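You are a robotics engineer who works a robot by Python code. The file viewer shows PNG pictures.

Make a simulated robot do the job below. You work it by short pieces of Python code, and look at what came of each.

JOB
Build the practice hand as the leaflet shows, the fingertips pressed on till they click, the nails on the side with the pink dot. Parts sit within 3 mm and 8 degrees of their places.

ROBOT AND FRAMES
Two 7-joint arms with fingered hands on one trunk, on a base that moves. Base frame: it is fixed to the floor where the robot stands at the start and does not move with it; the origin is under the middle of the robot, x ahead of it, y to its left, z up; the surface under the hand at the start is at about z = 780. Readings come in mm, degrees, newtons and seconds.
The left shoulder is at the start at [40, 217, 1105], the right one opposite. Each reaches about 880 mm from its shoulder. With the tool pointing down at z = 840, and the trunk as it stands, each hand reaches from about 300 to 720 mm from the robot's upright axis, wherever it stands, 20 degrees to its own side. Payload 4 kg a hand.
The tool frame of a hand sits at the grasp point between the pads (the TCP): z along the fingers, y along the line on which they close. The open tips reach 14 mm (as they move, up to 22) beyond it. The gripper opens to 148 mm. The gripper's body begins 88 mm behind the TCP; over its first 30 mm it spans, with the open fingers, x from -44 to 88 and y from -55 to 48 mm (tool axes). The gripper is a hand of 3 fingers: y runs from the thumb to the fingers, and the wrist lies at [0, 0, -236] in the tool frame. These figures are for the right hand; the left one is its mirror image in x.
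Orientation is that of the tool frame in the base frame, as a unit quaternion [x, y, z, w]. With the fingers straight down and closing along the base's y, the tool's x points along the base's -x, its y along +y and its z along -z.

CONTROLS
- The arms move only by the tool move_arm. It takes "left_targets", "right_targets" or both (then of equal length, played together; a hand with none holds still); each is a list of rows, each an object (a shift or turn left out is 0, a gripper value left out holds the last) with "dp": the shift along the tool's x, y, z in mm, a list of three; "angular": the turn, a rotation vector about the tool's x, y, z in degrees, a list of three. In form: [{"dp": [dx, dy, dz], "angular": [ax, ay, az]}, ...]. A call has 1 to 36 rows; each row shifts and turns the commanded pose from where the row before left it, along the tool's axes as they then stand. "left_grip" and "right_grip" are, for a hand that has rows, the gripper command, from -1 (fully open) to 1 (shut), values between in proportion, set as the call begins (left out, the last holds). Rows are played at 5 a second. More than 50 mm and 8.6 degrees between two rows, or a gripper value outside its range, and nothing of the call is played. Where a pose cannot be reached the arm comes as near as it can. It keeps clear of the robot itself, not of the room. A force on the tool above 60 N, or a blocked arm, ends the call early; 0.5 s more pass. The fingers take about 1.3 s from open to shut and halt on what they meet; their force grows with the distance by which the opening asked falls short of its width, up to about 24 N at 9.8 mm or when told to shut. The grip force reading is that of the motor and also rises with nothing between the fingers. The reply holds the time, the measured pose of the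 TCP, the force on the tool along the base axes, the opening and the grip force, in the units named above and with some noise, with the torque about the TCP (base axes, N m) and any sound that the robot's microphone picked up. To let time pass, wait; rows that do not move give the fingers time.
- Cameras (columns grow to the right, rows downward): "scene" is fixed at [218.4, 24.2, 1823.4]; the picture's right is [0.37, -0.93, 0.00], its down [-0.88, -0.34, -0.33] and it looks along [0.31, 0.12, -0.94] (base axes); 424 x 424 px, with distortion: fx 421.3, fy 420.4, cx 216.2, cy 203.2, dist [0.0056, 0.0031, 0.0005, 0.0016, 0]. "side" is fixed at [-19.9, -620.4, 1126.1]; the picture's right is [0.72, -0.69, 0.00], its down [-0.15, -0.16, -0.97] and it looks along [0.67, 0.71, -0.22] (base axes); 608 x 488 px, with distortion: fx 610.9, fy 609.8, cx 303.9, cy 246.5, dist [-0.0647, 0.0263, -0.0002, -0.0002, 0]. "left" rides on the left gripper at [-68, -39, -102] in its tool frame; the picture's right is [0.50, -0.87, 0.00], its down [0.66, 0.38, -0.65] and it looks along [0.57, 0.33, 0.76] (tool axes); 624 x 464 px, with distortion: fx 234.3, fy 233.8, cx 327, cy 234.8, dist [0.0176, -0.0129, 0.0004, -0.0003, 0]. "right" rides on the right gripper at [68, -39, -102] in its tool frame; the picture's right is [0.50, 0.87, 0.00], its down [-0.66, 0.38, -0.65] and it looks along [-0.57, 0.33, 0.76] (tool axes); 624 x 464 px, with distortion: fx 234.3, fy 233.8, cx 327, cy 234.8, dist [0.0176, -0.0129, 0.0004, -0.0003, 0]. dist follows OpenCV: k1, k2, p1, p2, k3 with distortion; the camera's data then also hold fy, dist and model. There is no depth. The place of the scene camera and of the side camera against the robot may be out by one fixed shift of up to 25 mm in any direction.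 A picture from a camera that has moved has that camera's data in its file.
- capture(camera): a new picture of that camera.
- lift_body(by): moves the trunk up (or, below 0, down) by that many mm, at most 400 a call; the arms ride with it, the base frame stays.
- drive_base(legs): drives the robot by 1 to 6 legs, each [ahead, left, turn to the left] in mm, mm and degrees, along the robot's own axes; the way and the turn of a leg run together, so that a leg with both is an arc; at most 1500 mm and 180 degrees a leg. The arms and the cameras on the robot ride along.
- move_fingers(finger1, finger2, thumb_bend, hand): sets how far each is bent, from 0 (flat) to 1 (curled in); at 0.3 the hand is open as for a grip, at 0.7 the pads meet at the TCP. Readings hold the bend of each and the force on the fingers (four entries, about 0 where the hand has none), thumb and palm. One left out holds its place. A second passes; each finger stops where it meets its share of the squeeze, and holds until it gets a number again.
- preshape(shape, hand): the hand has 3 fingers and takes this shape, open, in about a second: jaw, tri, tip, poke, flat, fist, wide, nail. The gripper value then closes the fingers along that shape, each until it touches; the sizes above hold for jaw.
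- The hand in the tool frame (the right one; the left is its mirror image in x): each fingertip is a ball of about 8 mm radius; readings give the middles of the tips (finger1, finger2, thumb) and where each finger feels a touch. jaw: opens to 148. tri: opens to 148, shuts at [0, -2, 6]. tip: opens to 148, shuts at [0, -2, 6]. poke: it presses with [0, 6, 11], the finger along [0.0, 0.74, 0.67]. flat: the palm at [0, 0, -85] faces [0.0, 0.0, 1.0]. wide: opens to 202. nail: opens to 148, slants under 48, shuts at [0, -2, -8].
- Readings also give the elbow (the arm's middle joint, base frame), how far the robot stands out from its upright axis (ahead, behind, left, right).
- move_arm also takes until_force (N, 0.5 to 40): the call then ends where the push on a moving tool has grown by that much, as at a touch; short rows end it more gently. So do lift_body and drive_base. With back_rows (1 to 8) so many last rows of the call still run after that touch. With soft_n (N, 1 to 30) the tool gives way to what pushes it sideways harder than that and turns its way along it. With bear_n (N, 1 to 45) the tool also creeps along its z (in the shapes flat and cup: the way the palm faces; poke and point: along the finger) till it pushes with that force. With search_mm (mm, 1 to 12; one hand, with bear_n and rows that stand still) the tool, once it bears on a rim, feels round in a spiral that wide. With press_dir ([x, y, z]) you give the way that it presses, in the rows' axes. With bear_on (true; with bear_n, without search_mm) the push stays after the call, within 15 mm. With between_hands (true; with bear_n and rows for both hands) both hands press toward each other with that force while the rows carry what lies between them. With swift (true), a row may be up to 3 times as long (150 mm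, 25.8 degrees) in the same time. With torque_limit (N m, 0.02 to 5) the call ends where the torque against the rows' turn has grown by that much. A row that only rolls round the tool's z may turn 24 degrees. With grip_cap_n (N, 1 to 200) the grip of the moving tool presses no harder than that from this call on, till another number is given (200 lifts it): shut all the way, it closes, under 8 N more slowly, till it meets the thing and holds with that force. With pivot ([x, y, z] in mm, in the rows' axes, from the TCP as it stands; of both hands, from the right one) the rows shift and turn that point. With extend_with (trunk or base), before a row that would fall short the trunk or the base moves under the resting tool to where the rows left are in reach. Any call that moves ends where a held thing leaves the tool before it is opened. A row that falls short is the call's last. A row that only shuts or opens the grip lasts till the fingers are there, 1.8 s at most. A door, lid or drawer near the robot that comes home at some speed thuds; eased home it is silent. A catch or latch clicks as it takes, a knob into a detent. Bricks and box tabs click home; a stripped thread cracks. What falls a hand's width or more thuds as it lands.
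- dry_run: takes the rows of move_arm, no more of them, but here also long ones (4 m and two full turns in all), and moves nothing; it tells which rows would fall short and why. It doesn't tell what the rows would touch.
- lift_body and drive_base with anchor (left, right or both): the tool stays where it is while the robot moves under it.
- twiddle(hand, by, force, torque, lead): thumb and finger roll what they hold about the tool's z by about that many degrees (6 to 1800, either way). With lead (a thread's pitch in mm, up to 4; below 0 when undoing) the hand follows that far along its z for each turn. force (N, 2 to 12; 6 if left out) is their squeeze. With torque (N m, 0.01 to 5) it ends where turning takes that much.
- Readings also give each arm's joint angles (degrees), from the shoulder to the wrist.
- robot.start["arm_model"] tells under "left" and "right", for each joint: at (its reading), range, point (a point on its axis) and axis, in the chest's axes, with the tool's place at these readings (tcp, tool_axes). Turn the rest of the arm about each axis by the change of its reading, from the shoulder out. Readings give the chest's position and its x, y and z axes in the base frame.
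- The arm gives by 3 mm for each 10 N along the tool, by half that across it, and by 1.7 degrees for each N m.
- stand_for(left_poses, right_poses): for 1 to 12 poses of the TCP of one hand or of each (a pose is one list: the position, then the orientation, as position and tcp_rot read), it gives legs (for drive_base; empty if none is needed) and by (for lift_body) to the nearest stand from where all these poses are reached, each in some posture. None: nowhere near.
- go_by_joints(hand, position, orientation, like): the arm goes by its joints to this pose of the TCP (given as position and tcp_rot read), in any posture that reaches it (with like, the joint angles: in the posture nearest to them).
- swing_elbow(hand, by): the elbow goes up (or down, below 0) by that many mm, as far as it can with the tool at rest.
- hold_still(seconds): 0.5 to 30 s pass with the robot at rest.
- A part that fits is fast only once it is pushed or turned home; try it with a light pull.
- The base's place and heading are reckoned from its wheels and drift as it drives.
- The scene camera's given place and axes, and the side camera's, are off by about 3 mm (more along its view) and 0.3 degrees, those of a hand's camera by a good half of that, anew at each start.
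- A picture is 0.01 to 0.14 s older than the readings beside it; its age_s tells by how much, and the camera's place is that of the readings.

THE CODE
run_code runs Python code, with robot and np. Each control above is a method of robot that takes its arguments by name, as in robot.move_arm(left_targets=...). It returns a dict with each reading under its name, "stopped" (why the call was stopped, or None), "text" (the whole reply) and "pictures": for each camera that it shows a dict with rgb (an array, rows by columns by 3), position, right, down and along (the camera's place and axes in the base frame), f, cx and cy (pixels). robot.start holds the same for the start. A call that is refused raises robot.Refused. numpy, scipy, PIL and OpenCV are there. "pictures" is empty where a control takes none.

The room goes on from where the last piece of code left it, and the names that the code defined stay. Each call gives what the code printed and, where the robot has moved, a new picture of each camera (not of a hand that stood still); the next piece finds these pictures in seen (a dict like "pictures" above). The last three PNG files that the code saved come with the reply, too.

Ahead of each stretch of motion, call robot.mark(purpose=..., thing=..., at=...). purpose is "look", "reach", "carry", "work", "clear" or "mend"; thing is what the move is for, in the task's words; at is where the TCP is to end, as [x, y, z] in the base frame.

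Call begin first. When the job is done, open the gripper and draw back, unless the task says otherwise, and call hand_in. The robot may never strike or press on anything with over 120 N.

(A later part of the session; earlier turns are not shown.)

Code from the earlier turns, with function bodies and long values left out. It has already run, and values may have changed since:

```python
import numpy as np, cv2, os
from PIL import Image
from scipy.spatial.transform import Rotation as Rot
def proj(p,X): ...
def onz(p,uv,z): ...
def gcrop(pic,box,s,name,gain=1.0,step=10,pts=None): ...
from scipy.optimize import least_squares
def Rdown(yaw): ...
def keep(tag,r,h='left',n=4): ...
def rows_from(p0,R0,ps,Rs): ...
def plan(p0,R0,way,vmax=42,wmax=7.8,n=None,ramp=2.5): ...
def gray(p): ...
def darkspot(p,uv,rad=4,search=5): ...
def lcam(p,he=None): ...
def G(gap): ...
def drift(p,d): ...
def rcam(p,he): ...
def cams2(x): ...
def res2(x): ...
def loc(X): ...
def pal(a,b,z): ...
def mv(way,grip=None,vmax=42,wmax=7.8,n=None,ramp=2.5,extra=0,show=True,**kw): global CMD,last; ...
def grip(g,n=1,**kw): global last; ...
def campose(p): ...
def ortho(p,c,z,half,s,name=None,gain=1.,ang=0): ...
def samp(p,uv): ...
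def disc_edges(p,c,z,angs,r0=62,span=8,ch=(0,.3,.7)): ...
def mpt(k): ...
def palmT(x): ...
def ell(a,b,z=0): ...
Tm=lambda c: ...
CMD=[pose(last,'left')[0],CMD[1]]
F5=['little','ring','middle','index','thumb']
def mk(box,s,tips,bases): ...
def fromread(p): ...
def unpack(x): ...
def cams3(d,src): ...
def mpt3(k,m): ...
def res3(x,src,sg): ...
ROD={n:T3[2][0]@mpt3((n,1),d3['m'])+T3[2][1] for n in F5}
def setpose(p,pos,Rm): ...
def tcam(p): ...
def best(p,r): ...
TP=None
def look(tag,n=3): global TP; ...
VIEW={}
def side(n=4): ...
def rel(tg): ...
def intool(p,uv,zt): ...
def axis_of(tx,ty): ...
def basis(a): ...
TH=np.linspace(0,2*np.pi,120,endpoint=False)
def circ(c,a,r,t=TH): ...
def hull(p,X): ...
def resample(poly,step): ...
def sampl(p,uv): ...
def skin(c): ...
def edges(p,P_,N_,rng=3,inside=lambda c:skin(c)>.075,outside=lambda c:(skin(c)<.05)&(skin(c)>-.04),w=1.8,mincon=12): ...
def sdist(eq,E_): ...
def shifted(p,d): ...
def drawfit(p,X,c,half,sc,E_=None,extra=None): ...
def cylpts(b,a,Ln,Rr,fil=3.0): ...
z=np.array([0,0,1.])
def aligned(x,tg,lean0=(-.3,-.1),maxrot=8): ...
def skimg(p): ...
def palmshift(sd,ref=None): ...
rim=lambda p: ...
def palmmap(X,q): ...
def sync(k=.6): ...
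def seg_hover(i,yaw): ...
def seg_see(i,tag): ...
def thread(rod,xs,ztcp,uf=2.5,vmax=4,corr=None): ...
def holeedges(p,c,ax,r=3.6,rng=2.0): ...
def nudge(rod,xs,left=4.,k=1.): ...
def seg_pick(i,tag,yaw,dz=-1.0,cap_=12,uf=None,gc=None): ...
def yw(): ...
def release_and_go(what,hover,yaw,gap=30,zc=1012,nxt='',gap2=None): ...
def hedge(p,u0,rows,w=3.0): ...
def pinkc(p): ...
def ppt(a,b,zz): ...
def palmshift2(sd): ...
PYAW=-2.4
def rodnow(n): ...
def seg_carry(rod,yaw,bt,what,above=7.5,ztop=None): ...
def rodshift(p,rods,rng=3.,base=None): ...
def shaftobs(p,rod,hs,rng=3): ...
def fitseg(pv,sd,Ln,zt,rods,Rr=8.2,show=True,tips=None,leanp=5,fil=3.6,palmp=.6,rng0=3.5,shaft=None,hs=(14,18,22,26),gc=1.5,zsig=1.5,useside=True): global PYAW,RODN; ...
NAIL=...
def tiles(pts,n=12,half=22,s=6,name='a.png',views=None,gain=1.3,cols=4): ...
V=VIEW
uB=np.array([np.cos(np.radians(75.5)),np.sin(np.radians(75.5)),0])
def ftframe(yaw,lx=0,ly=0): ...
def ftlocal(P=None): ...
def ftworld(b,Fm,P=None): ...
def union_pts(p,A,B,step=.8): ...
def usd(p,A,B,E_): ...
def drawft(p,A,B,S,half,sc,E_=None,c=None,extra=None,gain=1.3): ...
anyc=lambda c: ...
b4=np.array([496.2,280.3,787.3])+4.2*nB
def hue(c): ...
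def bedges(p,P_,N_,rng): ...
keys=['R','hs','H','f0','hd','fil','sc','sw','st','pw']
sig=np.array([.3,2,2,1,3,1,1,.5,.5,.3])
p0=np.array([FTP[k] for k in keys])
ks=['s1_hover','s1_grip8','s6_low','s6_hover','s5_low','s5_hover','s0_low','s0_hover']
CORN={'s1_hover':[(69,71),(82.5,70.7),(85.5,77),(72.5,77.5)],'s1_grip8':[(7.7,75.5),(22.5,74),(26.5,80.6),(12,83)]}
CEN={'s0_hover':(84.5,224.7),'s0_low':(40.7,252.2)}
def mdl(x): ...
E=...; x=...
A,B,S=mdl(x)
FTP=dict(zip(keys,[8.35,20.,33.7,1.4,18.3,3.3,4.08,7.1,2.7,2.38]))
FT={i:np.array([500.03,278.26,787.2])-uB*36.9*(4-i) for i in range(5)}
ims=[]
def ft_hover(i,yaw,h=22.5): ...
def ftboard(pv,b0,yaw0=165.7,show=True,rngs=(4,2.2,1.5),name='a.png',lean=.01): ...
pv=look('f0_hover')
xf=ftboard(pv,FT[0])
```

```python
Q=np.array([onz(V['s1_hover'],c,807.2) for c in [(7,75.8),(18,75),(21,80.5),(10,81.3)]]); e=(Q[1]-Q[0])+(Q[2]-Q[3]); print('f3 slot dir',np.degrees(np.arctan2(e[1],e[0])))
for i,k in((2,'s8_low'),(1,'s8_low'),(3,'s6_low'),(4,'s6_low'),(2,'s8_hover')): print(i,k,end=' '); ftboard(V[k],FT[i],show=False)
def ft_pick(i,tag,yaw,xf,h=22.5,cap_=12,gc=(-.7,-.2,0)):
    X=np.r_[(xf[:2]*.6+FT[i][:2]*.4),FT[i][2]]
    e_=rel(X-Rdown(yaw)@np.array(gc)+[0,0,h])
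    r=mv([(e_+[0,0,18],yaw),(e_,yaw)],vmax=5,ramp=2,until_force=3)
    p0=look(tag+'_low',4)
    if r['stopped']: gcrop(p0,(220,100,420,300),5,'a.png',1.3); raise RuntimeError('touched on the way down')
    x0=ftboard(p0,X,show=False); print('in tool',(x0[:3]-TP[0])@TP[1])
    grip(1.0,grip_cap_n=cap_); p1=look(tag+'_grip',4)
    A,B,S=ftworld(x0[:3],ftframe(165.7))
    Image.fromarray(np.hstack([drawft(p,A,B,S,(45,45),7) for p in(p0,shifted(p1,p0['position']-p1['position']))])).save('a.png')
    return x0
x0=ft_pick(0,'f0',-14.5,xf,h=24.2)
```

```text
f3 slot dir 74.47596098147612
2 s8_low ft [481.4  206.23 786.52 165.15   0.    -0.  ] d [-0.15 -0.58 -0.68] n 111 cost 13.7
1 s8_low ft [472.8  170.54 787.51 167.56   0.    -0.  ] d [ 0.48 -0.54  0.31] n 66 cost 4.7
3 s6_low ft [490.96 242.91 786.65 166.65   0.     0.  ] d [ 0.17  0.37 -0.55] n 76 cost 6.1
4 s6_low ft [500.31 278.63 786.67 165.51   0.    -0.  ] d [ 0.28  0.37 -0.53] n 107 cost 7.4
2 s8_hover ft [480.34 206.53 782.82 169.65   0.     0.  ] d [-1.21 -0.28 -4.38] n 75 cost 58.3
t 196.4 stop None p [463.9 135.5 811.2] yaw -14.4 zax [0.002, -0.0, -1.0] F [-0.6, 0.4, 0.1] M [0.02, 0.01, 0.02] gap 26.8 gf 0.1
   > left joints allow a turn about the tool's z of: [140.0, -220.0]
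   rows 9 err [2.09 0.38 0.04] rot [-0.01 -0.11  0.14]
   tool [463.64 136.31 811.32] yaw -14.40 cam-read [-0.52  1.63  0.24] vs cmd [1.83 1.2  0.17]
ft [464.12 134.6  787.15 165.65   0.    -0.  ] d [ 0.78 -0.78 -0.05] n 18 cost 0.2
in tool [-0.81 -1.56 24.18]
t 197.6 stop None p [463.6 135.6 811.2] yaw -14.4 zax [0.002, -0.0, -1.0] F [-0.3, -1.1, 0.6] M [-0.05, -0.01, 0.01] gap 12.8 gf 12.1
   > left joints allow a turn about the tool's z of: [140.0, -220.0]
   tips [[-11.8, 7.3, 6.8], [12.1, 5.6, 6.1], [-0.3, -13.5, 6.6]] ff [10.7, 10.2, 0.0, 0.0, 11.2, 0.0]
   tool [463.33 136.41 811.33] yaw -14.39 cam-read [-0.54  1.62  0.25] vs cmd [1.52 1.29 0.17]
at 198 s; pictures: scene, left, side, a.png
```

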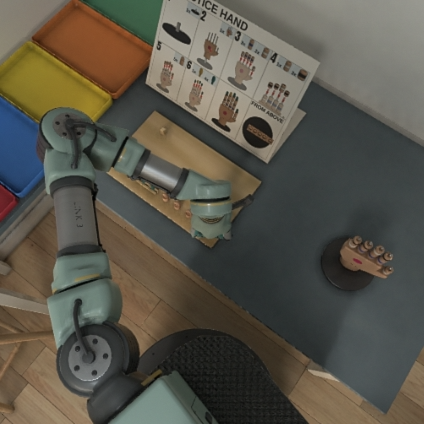

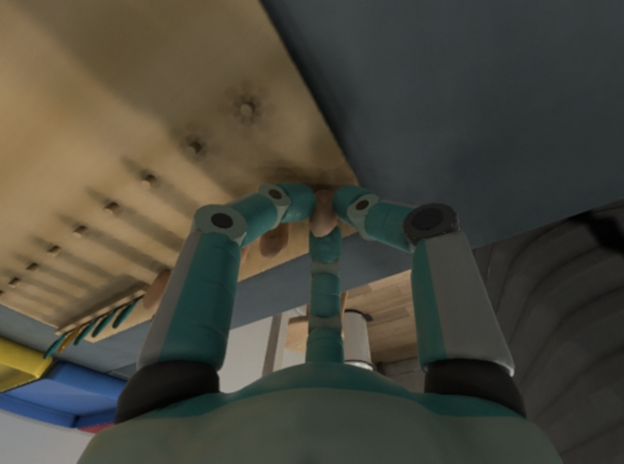

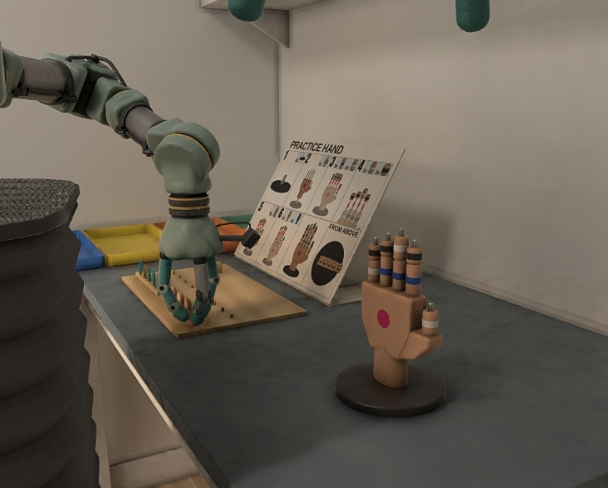

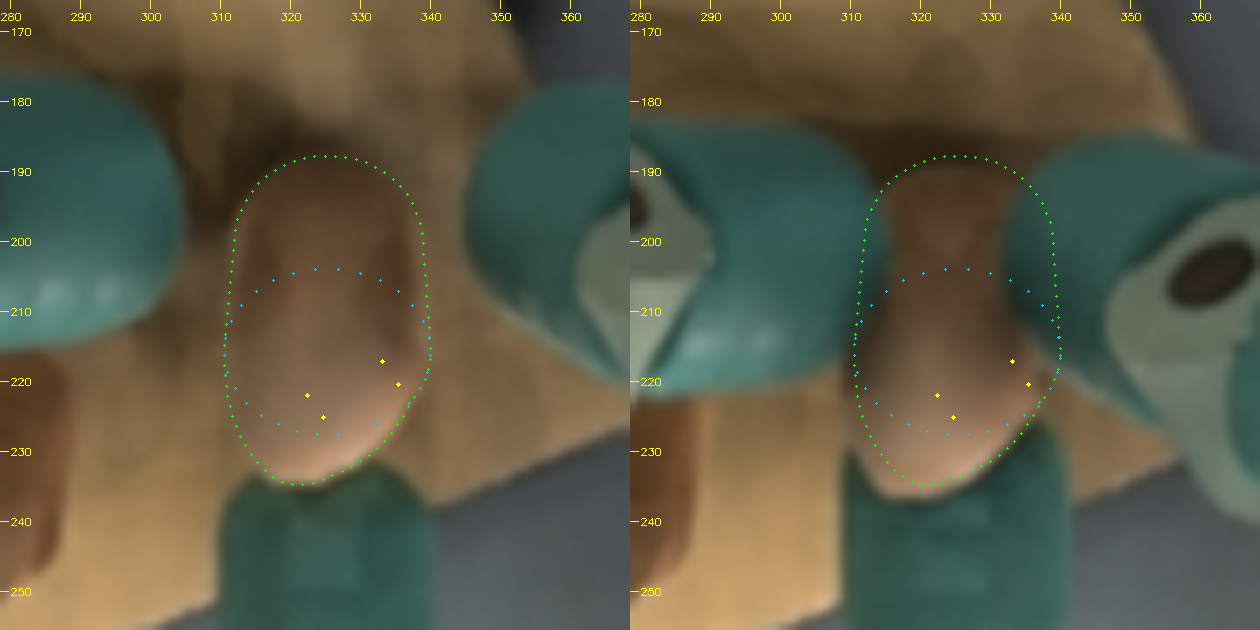

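```python
def fitft(pv,sd,bt,fy,rods,shaft=None,hs=(14,18,22,26),leanp=2.5,rng0=3.5,palmp=.6,yawp=2.5,show=True,tips=None,slot=False,sidesel=None,zsig=1.0,sidenames=('little','index','thumb')):
    """bt: prior of the bottom in the tool frame, fy: prior of the piece's yaw"""
    global PYAW,RODN
    a0,Bt=pv['tool']; b0=a0+Bt@np.array(bt)
    ps,pq=palmshift2(sd); PYAW=pq[1]
    tips=tips or rodshift(pv,rods,2.7); so=shaftobs(pv,shaft,hs) if shaft else []
    x=np.r_[b0,0,0,0,0,0,0.01,0.01,PYAW,fy]
    RP=lambda n,x,h=0:palmmap(ROD[n]-[0,0,h],x[8:11])
    def model(x): return ftworld(x[:3],ftframe(x[11],*x[3:5]))+[shifted(pv,x[5:8])]
    for it,rng in enumerate((rng0,2.2,1.5)):
        A,B,S,pl=model(x); P_,N_=union_pts(pl,A,B,.7); tv=proj(pl,x[:3]+[0,0,20])[1]; far=P_[:,1]>tv; near=P_[:,1]<tv-12
        EL=np.vstack([edges(pl,P_[near],N_[near],rng=rng,inside=lambda c:skin(c)>.07,outside=lambda c:(skin(c)<.055)&(skin(c)>-.04)),edges(pl,P_[far],N_[far],rng=rng,inside=lambda c:skin(c)>.05,outside=lambda c:skin(c)<.02)])
        ES=edges(sd,*union_pts(sd,A,B,.8),rng=rng,w=1.5)
        if sidesel: ES=ES[sidesel(ES)]
        EQ=np.zeros((0,2))
        if slot:
            Pq,Nq=resample(proj(pl,S),.7); EQ=edges(pl,Pq,Nq,rng=min(rng,2),w=1.2,inside=anyc,outside=anyc,mincon=25)
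        def f(x):
            A,B,S,pl=model(x); r=[]
            if len(EL): r+=list(usd(pl,A,B,EL)/.6)
            if len(ES): r+=list(usd(sd,A,B,ES)/.5)
            if len(EQ): r+=list(sdist(hull(pl,S)[1],EQ)/.5)
            for n,uv in tips.items(): r+=list((proj(pl,RP(n,x))-uv)/.35)
            for h,uv,nr in so: r+=[(proj(pl,RP(shaft,x,h))-uv)@nr/.3]
            r+=[(proj(sd,RP(n,x))[0]-proj(sd,ROD[n])[0]-(ps[n]-.2))/.25 for n in sidenames]+list((x[8:11]-[0,0,PYAW])/palmp)
            r+=list(x[5:8]/.9)+list((x[:3]-x[5:8]-b0)/[3,3,zsig])+list(x[3:5]/leanp)+[(x[11]-fy)/yawp]
            return np.array(r)
        s=least_squares(f,x,loss='soft_l1',x_scale='jac',max_nfev=30); x=s.x
    A,B,S,pl=model(x); RODN={n:RP(n,x) for n in F5}
    print('bottom',x[:3],'lean',x[3:5],'cam shift',x[5:8],'palm',x[8:11],'yaw %.1f'%x[11],'n',len(EL),len(EQ),len(ES),'cost %.1f'%s.cost,'bottom in tool',(x[:3]-a0-x[5:8])@Bt)
    print('tip res',{n:np.round(proj(pl,RODN[n])-uv,1).tolist() for n,uv in tips.items()},'shaft res',[round(float((proj(pl,RP(shaft,x,h))-uv)@nr),1) for h,uv,nr in so],'side',pq)
    if show:
        ex=lambda p:np.vstack([proj(p,circ(RODN[n],z,3.0,TH[::10])) for n in F5]+([[uv for h,uv,nr in so]] if so and p is pl else []))
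        Image.fromarray(np.hstack([drawft(pl,A,B,S,(40,45),8,np.vstack([EL,EQ]),c=proj(pl,x[:3])+[0,5],extra=ex(pl)),drawft(sd,A,B,S,(25,30),12,ES,c=proj(sd,x[:3]+[0,0,8]),extra=ex(sd))])).save('a.png')
    return x
btf=np.array([-1.0,-.8,24.2])
r=seg_carry('thumb',-10.6,btf,'fingertip on the thumb',above=8)
pv=look('tf1'); sd=side()
xs=fitft(pv,sd,btf,169.5,[],shaft=None)
print('rod-bottom',RODN['thumb']-xs[:3])
```

```text
t 202.0 stop None p [ 500.9 -259.4  939. ] yaw -10.9 zax [0.002, -0.0, -1.0] F [-0.5, 0.1, 0.2] M [0.01, -0.02, 0.0] gap 12.4 gf 11.8
   > left joints allow a turn about the tool's z of: [130.0, -240.0]
   rows 16 err [-0.87  0.6  -1.44] rot [-0.01 -0.11 -0.31]
   tool [ 499.93 -258.9   938.94] yaw -10.83 cam-read [-1.94  1.   -0.12] vs cmd [-1.84  1.1  -1.5 ]
bottom [ 500.97 -257.72  917.25] lean [ 1.83 -0.75] cam shift [0.04 1.59 0.37] palm [ 0.1  -0.12 -2.18] yaw 167.3 n 85 0 38 cost 27.0 bottom in tool [-1.03 -0.22 22.05]
tip res {} shaft res [] side [ 0.07 -2.21  0.09  3.78]
rod-bottom [ 1.63 -3.31 -9.03]
at 202 s; pictures: scene, left, side, a.png
```

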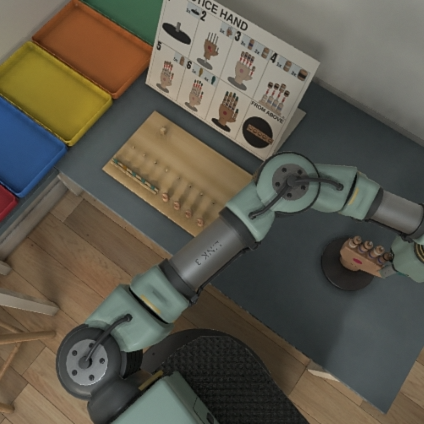

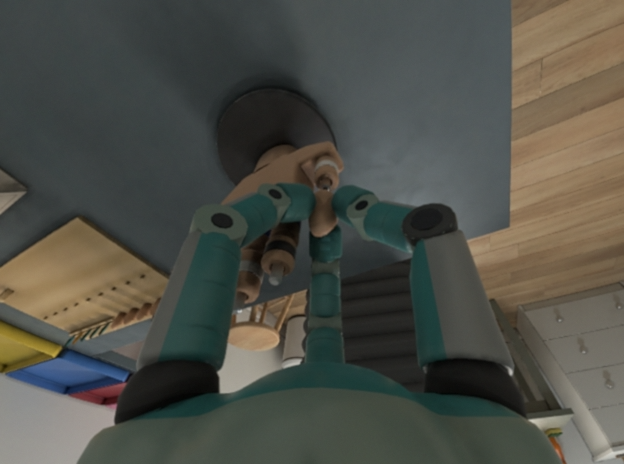

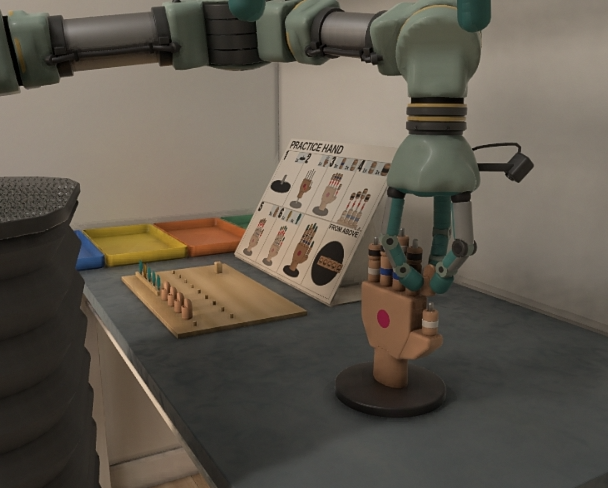

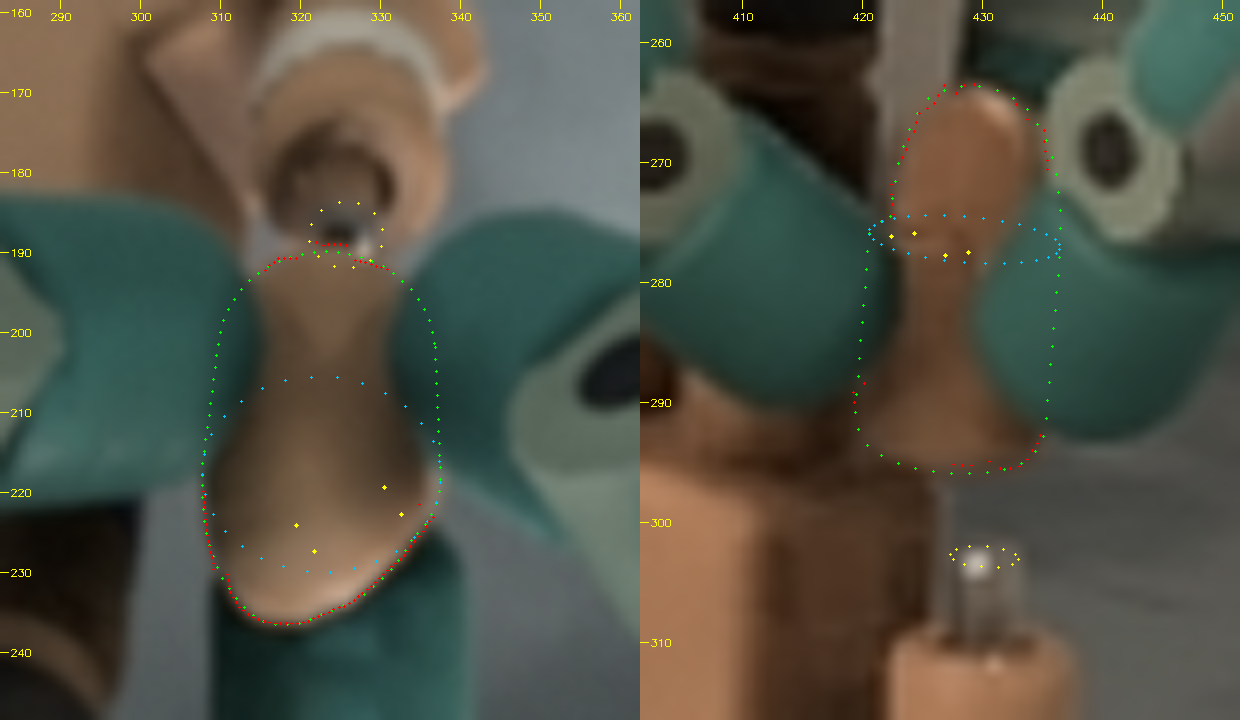

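```python
xs=fitft(pv,sd,btf,169.5,['index'],shaft='thumb',hs=(2,3.5,5))
print('rod-bottom',RODN['thumb']-xs[:3])
pl=shifted(pv,xs[5:8]); gcrop(pv,(225,140,365,310),6,'b.png',1.7,pts=np.vstack([proj(pl,circ(RODN[n]-[0,0,h],z,3.0,TH[::10])) for n in F5 for h in(0,8)]));
```

```text
bottom [ 499.01 -259.04  917.92] lean [ 1.98 -1.15] cam shift [-2.07  0.32  0.62] palm [-0.29 -0.09 -1.92] yaw 168.1 n 86 0 35 cost 43.1 bottom in tool [-1.18 -0.24 21.65]
tip res {'index': [-2.4, -0.9]} shaft res [-0.0, -0.3, -1.1] side [ 0.07 -2.21  0.09  3.78]
rod-bottom [ 3.61 -2.02 -9.69]
at 202 s; pictures: a.png, b.png
```

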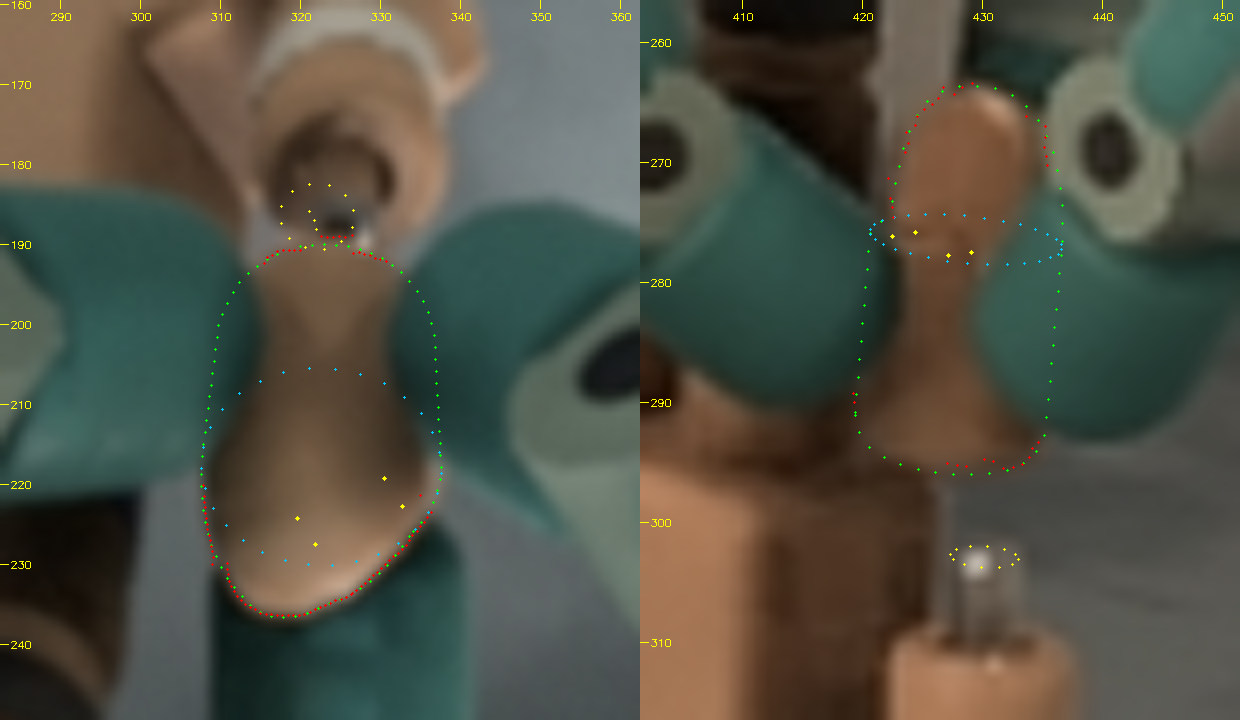

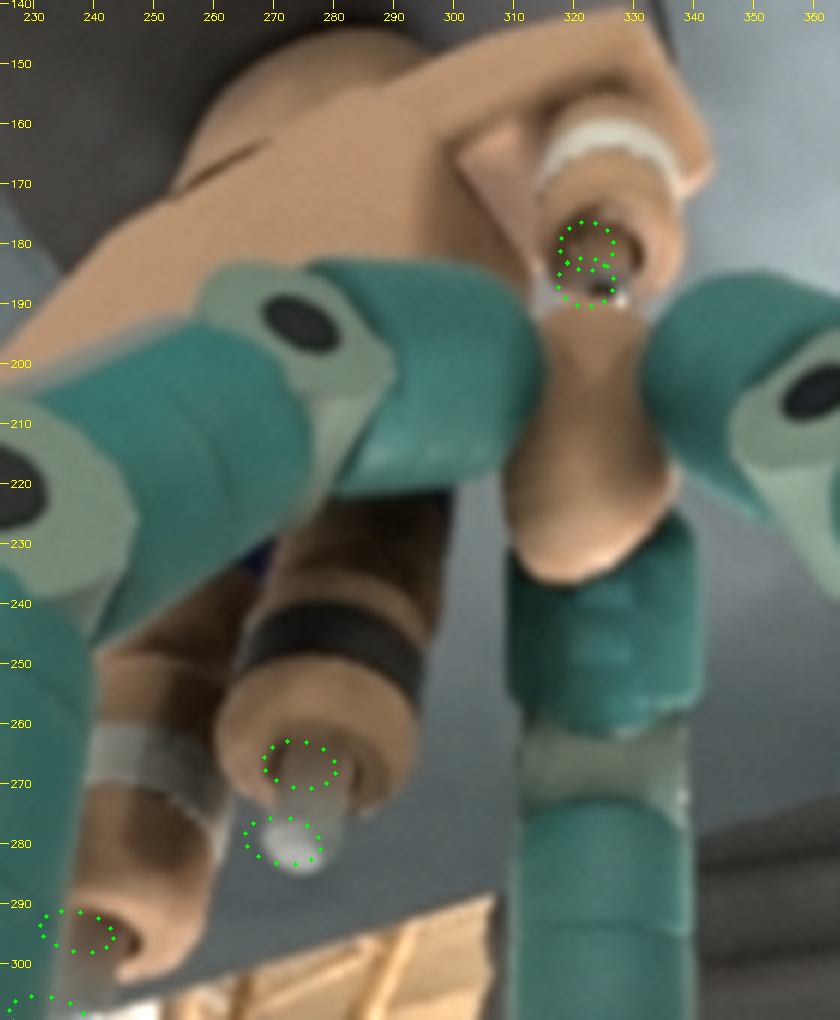

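```python
tp=rodshift(pv,['index'],2.7); print(tp); tp['thumb']=np.array([324.7,187.7])
xs=fitft(pv,sd,btf,169.5,[],tips=tp,show=False)
d_=RODN['thumb']-xs[:3]; print('rod-bottom',d_)
robot.mark(purpose='carry',thing='fingertip on the thumb',at=[503.,-262.,923.])
# stand the piece upright and turn it to the palm on the way
tg=RODN['thumb']+[0,0,5.0]
pc,Rc=aligned(xs,tg,lean0=(.4*xs[3],.4*xs[4])); Rc=Rot.from_rotvec([0,0,np.radians(1.0)]).as_matrix()@Rc
print(pc-CMD[0]); r=mv([(pc,Rc)],vmax=3,ramp=1)
pv=look('tf2'); sd=side()
xs=fitft(pv,sd,[-1,-.3,22.8],169.5,['index'])
print('rod-bottom',RODN['thumb']-xs[:3])
```

```text
{'index': array([274.09, 280.67])}
bottom [ 500.61 -257.94  917.42] lean [ 1.84 -0.86] cam shift [-0.39  1.4   0.4 ] palm [ 0.52  0.23 -2.18] yaw 167.6 n 86 0 37 cost 29.6 bottom in tool [-1.1  -0.24 21.92]
tip res {'index': [0.1, -0.0], 'thumb': [-0.1, -0.0]} shaft res [] side [ 0.07 -2.21  0.09  3.78]
rod-bottom [ 2.27 -2.87 -9.02]
[ 1.84 -2.68 -4.05]
t 202.9 stop None p [ 503.  -262.4  934.8] yaw -9.6 zax [0.021, -0.008, -1.0] F [-0.2, 0.0, -0.6] M [-0.01, 0.02, 0.01] gap 12.4 gf 11.8
   > left joints allow a turn about the tool's z of: [130.0, -230.0]
   rows 3 err [-0.61  0.28 -1.59] rot [ 0.05 -0.12 -0.04]
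   tool [ 502.59 -261.71  935.27] yaw -9.64 cam-read [-0.83  1.38  0.94] vs cmd [-1.03  0.97 -1.12]
bottom [ 505.99 -259.73  913.46] lean [-3.52 -1.13] cam shift [0.   1.85 0.71] palm [ 0.58  0.35 -2.22] yaw 167.7 n 65 0 39 cost 29.7 bottom in tool [-2.81  0.77 22.59]
tip res {'index': [0.1, -0.3]} shaft res [] side [ 0.13 -2.25  0.06  4.12]
rod-bottom [-3.11 -1.   -5.  ]
at 203 s; pictures: scene, left, side, a.png
```

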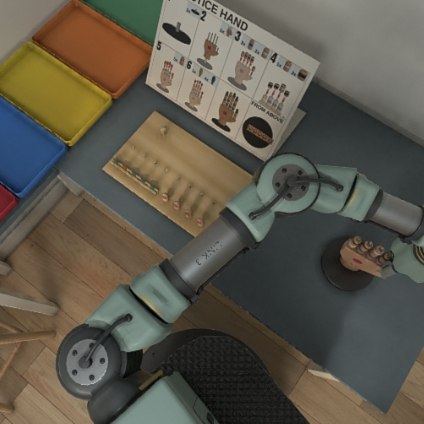

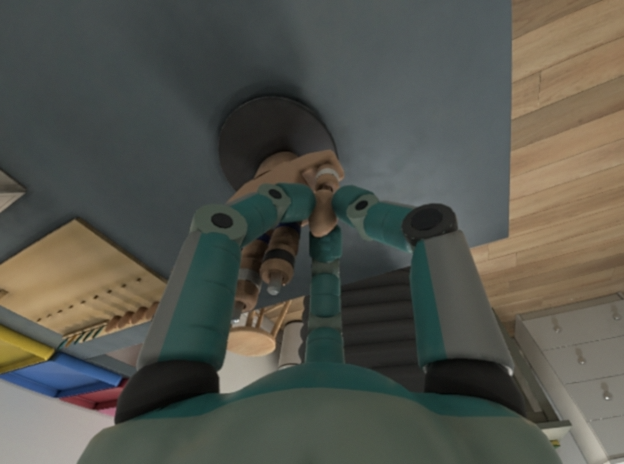

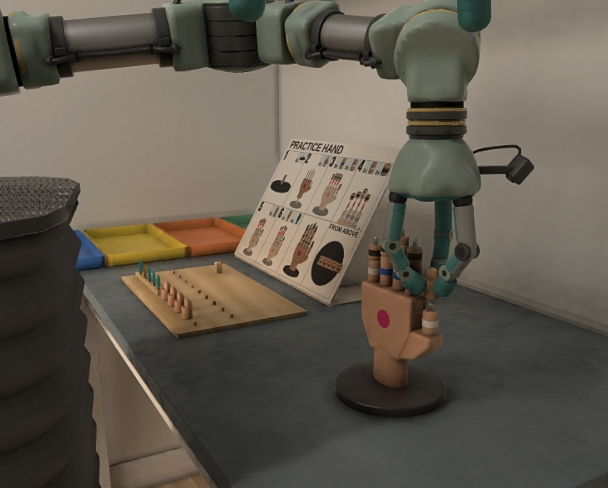

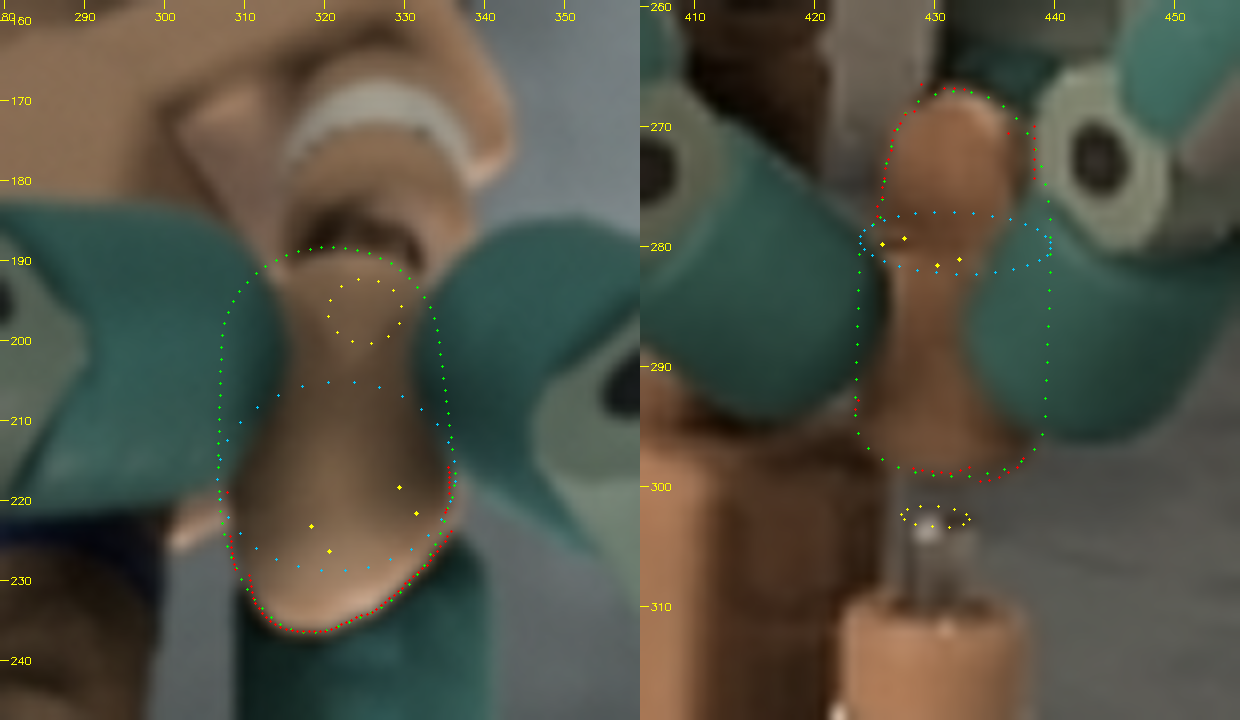

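```python
def jfit(views,ht,show=True,rngs=(3,2,1.5),palmp=.6,hsig=(3,3,1.0,2.5,2.5,2.5),slot=False,sidenames=('little','index','thumb'),useside=True):
    """views: list of dict(pv,sd,tips,[so,shaft]); ht: prior in hand = bottom(3) in tool, lean(2), yaw of front in an upright frame riding with the tool (tool yaw 0)"""
    global PYAW,RODN
    R0=Rdown(0); n=len(views); ht=np.array(ht,float)
    for v in views:
        if 'ps' not in v: v['ps'],v['pq']=palmshift2(v['sd'])
    PYAW=views[-1]['pq'][1]
    x=np.r_[ht,np.zeros(3*n),.01,.01,PYAW]
    RP=lambda nme,x,h=0:palmmap(ROD[nme]-[0,0,h],x[-3:])
    def model(x,i):
        a0,Bt=views[i]['pv']['tool']; sh=x[6+3*i:9+3*i]; Fm=Bt@R0.T@ftframe(x[5],x[3],x[4]); b=a0+sh+Bt@x[:3]
        return ftworld(b,Fm)+[shifted(views[i]['pv'],sh),b,Fm]
    for rng in rngs:
        for i,v in enumerate(views):
            A,B,S,pl,b,Fm=model(x,i); P_,N_=union_pts(pl,A,B,.7); tv=proj(pl,b+[0,0,20])[1]; far=P_[:,1]>tv; near=P_[:,1]<tv-12
            v['EL']=np.vstack([edges(pl,P_[near],N_[near],rng=rng,inside=lambda c:skin(c)>.07,outside=lambda c:(skin(c)<.055)&(skin(c)>-.04)),edges(pl,P_[far][::n],N_[far][::n],rng=rng,inside=lambda c:skin(c)>.05,outside=lambda c:skin(c)<.02)])
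            if 'ELx' in v: v['EL']=np.vstack([v['EL'],v['ELx']])
            v['ES']=edges(v['sd'],*union_pts(v['sd'],A,B,.8),rng=min(rng,2.5),w=1.5,outside=lambda c:skin(c)<.05) if useside else np.zeros((0,2))
            v['EQ']=edges(pl,*resample(proj(pl,S),.7*n),rng=min(rng,2),w=1.2,inside=anyc,outside=anyc,mincon=25) if slot else np.zeros((0,2))
        def f(x):
            r=[]
            for i,v in enumerate(views):
                A,B,S,pl,b,Fm=model(x,i); sd=v['sd']
                if len(v['EL']): r+=list(usd(pl,A,B,v['EL'])/.6)
                if len(v['ES']): r+=list(usd(sd,A,B,v['ES'])/.6)
                if len(v['EQ']): r+=list(sdist(hull(pl,S)[1],v['EQ'])/.5)
                for nm,uv in v['tips'].items(): r+=list((proj(pl,RP(nm,x))-uv)/.35)
                for h,uv,nr in v.get('so',[]): r+=[(proj(pl,RP(v['shaft'],x,h))-uv)@nr/.3]
                r+=[(proj(sd,RP(nm,x))[0]-proj(sd,ROD[nm])[0]-(v['ps'][nm]-.2))/.25 for nm in sidenames]
            r+=list((x[-3:]-[0,0,PYAW])/palmp)+list(x[6:-3]/.9)+list((x[:6]-ht)/hsig)
            return np.array(r)
        s=least_squares(f,x,loss='soft_l1',x_scale='jac',max_nfev=25); x=s.x
    RODN={nm:RP(nm,x) for nm in F5}; A,B,S,pl,b,Fm=model(x,n-1); v=views[-1]
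    lean=np.degrees(np.arctan(Fm[:2,2]/Fm[2,2])); yaw=np.degrees(np.arctan2(Fm[1,0],Fm[0,0]))%360
    print('in hand',x[:6],'shifts',x[6:-3],'palm',x[-3:],'cost %.1f'%s.cost,'n',[(len(v['EL']),len(v['ES']),len(v['EQ'])) for v in views])
    print('bottom',b,'lean',lean,'yaw %.1f'%yaw,'palm front %.1f'%(171.55+x[-1]),'tip res',{nm:np.round(proj(pl,RODN[nm])-uv,1).tolist() for nm,uv in v['tips'].items()})
    if show:
        ex=lambda p:np.vstack([proj(p,circ(RODN[nm],z,3.0,TH[::10])) for nm in F5]+([[uv for h,uv,nr in v['so']]] if v.get('so') and p is pl else []))
        Image.fromarray(np.hstack([drawft(pl,A,B,S,(40,45),8,np.vstack([v['EL'],v['EQ']]),c=proj(pl,b)+[0,5],extra=ex(pl)),drawft(v['sd'],A,B,S,(25,30),12,v['ES'],c=proj(v['sd'],b+[0,0,8]),extra=ex(v['sd']))])).save('a.png')
    return np.r_[b,lean,x[3+3*n:6+3*n],x[-3:],yaw],x[:6]
print(np.degrees(np.arctan2(*(ROD['little']-ROD['index'])[1::-1]))+90, np.degrees(np.arctan2(*(ROD['little']-ROD['thumb'])[1::-1]))+90)
sd2=sd
# the side picture of the first hover is gone; keep the first fit's in-hand pose as a tight prior instead
v2=dict(pv=pv,sd=sd2,tips=rodshift(pv,['index'],2.7))
Rz=Rot.from_euler('z',10.83,degrees=True).as_matrix(); l=Rz@np.array([1.84+.11,-.86,0])
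xs,ht=jfit([v2],[-1.1,-.24,22.2,l[0],l[1],167.6+10.83],hsig=(.25,.25,.5,.5,.5,2))
print('rod-bottom',RODN['thumb']-xs[:3])
```

```text
171.23767504852947 171.6349024444113
in hand [ -1.04  -0.26  22.09   1.96  -0.12 178.58] shifts [-0.37  1.66  0.37] palm [ 0.29  0.03 -2.21] cost 22.8 n [(59, 50, 0)]
bottom [ 503.69 -260.64  913.58] lean [ 0.65 -0.03] yaw 168.9 palm front 169.3 tip res {'index': [0.0, -0.0]}
rod-bottom [-0.99 -0.29 -5.29]
at 203 s; pictures: a.png
```

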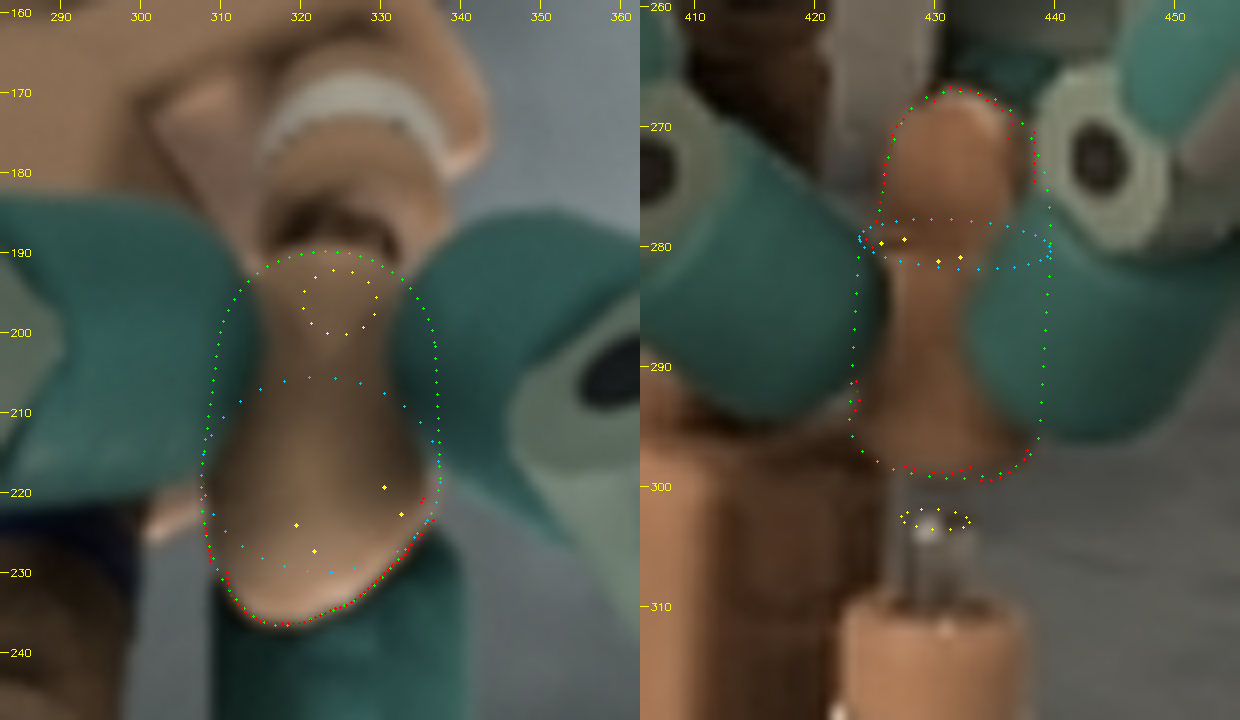

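```python
def snap(tag,rod,half=(45,45)):
    pv=look(tag,2); sd=side(3); print('palm',palmshift2(sd)[1]); VIEW[tag+'_sd']=sd
    c=proj(sd,ROD[rod]).astype(int)
    Image.fromarray(np.hstack([gcrop(pv,(265,135,385,275),5,'tmp.jpg',1.3),gcrop(sd,(c[0]-40,c[1]-40,c[0]+40,c[1]+30),10,'tmp.jpg',1.5)])).save('a.png'); return pv,sd
s_=CMD[0]+[-.9,-.3,0]
r=mv([(s_+[0,0,-2.5],CMD[1]),(s_+[0,0,-14.5],CMD[1])],vmax=2,ramp=2,until_force=3)
pv,sd=snap('tf3','thumb')
```

```text
t 205.1 stop stopped in row 8 (left hand): the force on the tool changed by as much as was asked; the commanded pose now lies on the row's line, as far along as the tool got p [ 501.6 -263.1  928.2] yaw -9.8 zax [0.019, -0.008, -1.0] F [0.8, 0.2, 0.5] M [0.0, 0.0, -0.02] gap 12.4 gf 11.7
   > left joints allow a turn about the tool's z of: [130.0, -230.0]
   > stopped in row 8 (left hand): the force on the tool changed by as much as was asked; the commanded pose now lies on the row's line, as far along as the tool got
   rows 10 err [-1.11 -0.12  6.31] rot [ 0.06 -0.   -0.16]
   tool [ 501.06 -262.58  928.03] yaw -9.70 cam-read [-1.09  1.04 -0.34] vs cmd [-0.54  0.52 -0.17]
palm [ 0.72 -1.31  0.06  2.59]
at 205 s; pictures: scene, left, side, a.png
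```

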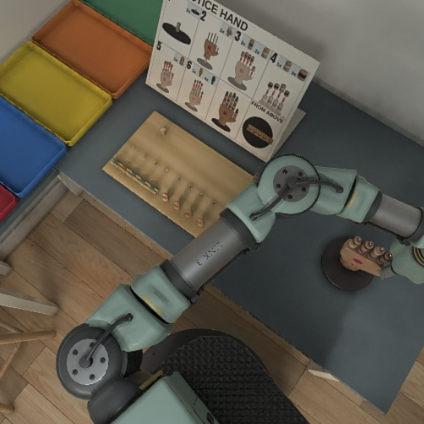

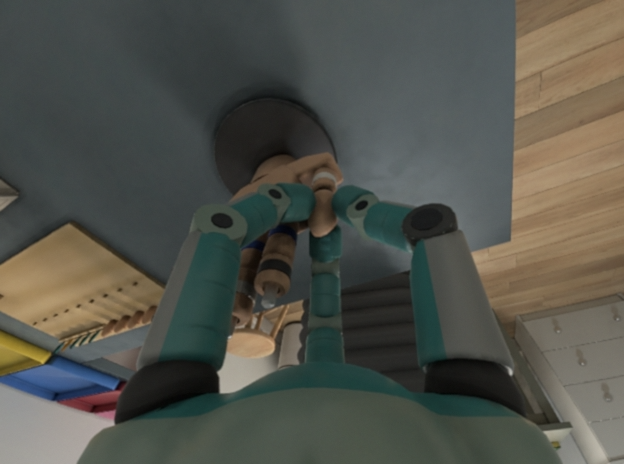

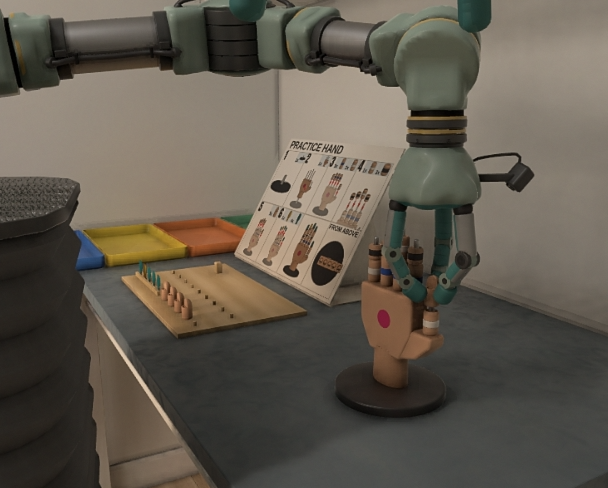

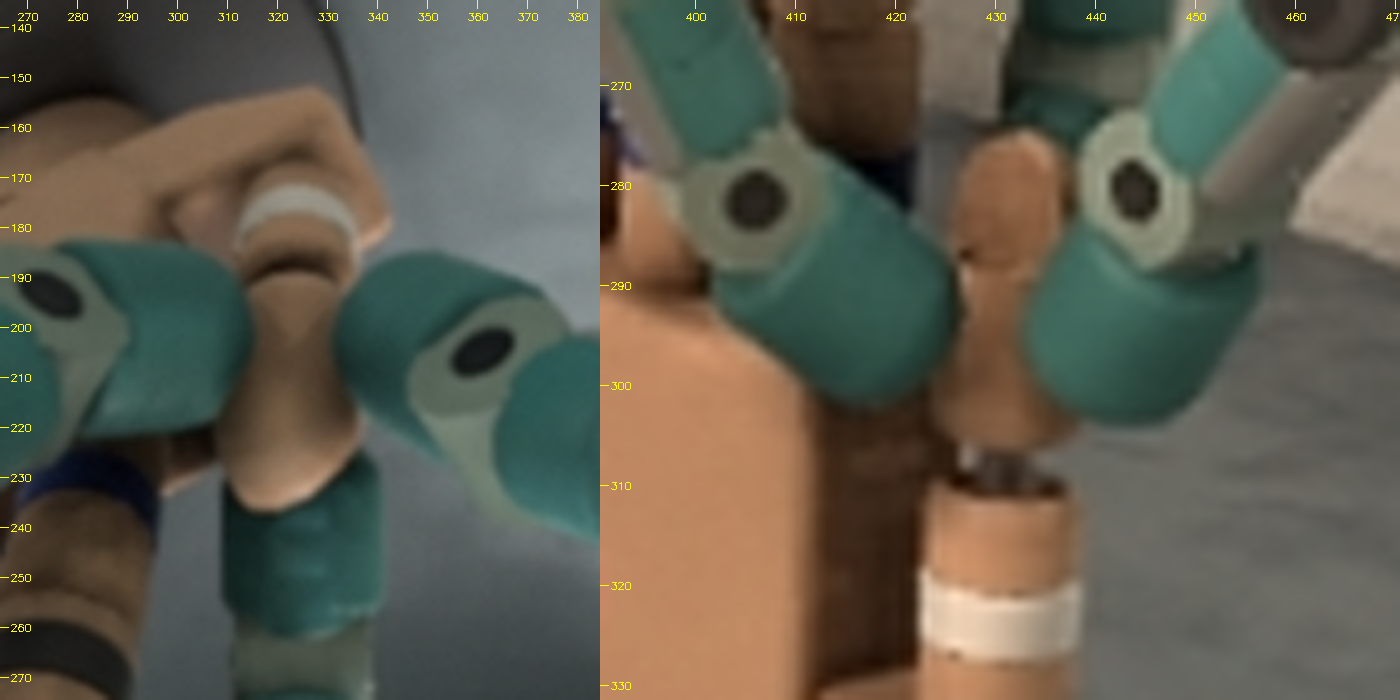

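```python
robot.mark(purpose='work',thing='press the thumb fingertip until it clicks',at=[501.6,-263.,920.])
r=mv([(CMD[0]+[0,0,-9],CMD[1])],vmax=1.5,ramp=1,until_force=15)
print(r['text'])
pv,sd=snap('tf4','thumb')
```

```text
t 207.1 stop None p [ 503.  -265.3  922.1] yaw -9.9 zax [0.023, -0.01, -1.0] F [0.6, -1.1, 5.9] M [0.0, 0.01, 0.02] gap 12.3 gf 12.1
   > left joints allow a turn about the tool's z of: [130.0, -230.0]
   rows 8 err [ 1.4 -2.2  2.9] rot [-0.07 -0.22 -0.27]
time: 207.1
left_position: [503.0, -265.3, 922.1]
left_tcp_rot: [0.086, 0.996, -0.004, 0.012]
left_ft_force: [0.6, -1.1, 5.9]
left_moment: [0.0, 0.01, 0.02]
left_finger_gap: 12.3
left_grasp_force: 12.1
left_shape: tri
left_bend: [0.67, 0.68, 0.67]
left_finger forces: [13.2, 11.0, 0.0, 0.0, 12.5, 0.0]
left_fingertips: [[-11.8, 6.4, 5.8], [10.5, 6.1, 4.7], [-0.3, -13.5, 6.6]]
left_touch: [[-7.3, 4.5, 5.1], [7.2, 4.0, 5.6], [-1.1, -8.0, 6.1]]
left_joint angles: [96.7, 5.8, -103.1, 70.1, -109.8, 95.7, -38.8]
left_elbow: [463.8, 18.4, 1201.3]
right_position: [247.6, -405.0, 1173.6]
right_tcp_rot: [0.234, 0.972, 0.001, -0.002]
right_ft_force: [-0.1, 0.3, -0.6]
right_moment: [0.02, 0.01, 0.03]
right_finger_gap: 147.7
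right_grasp_force: 0.0
right_shape: jaw
right_bend: [0.3, 0.3, 0.3]
right_finger forces: [0.0, 0.0, 0.0, 0.0, 0.0, 0.0]
right_fingertips: [[70.9, 41.4, 5.9], [-70.5, 40.8, 6.3], [-0.4, -81.4, 6.6]]
right_joint angles: [126.4, 48.1, -92.6, 106.8, -108.8, 134.1, 102.9]
right_elbow: [14.7, -532.7, 1324.5]
left joints allow a turn about the tool's z of: [130.0, -230.0]
trunk travel left (down, up): [-336.0, 170.0]
robot x, y, heading: [0.1, 1.8, -27.1]
stands out: [670.0, 276.0, 296.0, 538.0]
chest position: [3.4, -3.7, 1164.1]
chest axes: [[0.8909, -0.4542, -0.0041], [0.4542, 0.8909, 0.0013], [0.003, -0.003, 1.0]]
   tool [ 501.66 -264.05  922.47] yaw -9.79 cam-read [-2.68  2.51  0.73] vs cmd [ 0.06 -0.95  3.27]
palm [ 2.14 -0.93 -0.18  2.97]
at 207 s; pictures: scene, left, side, a.png
```

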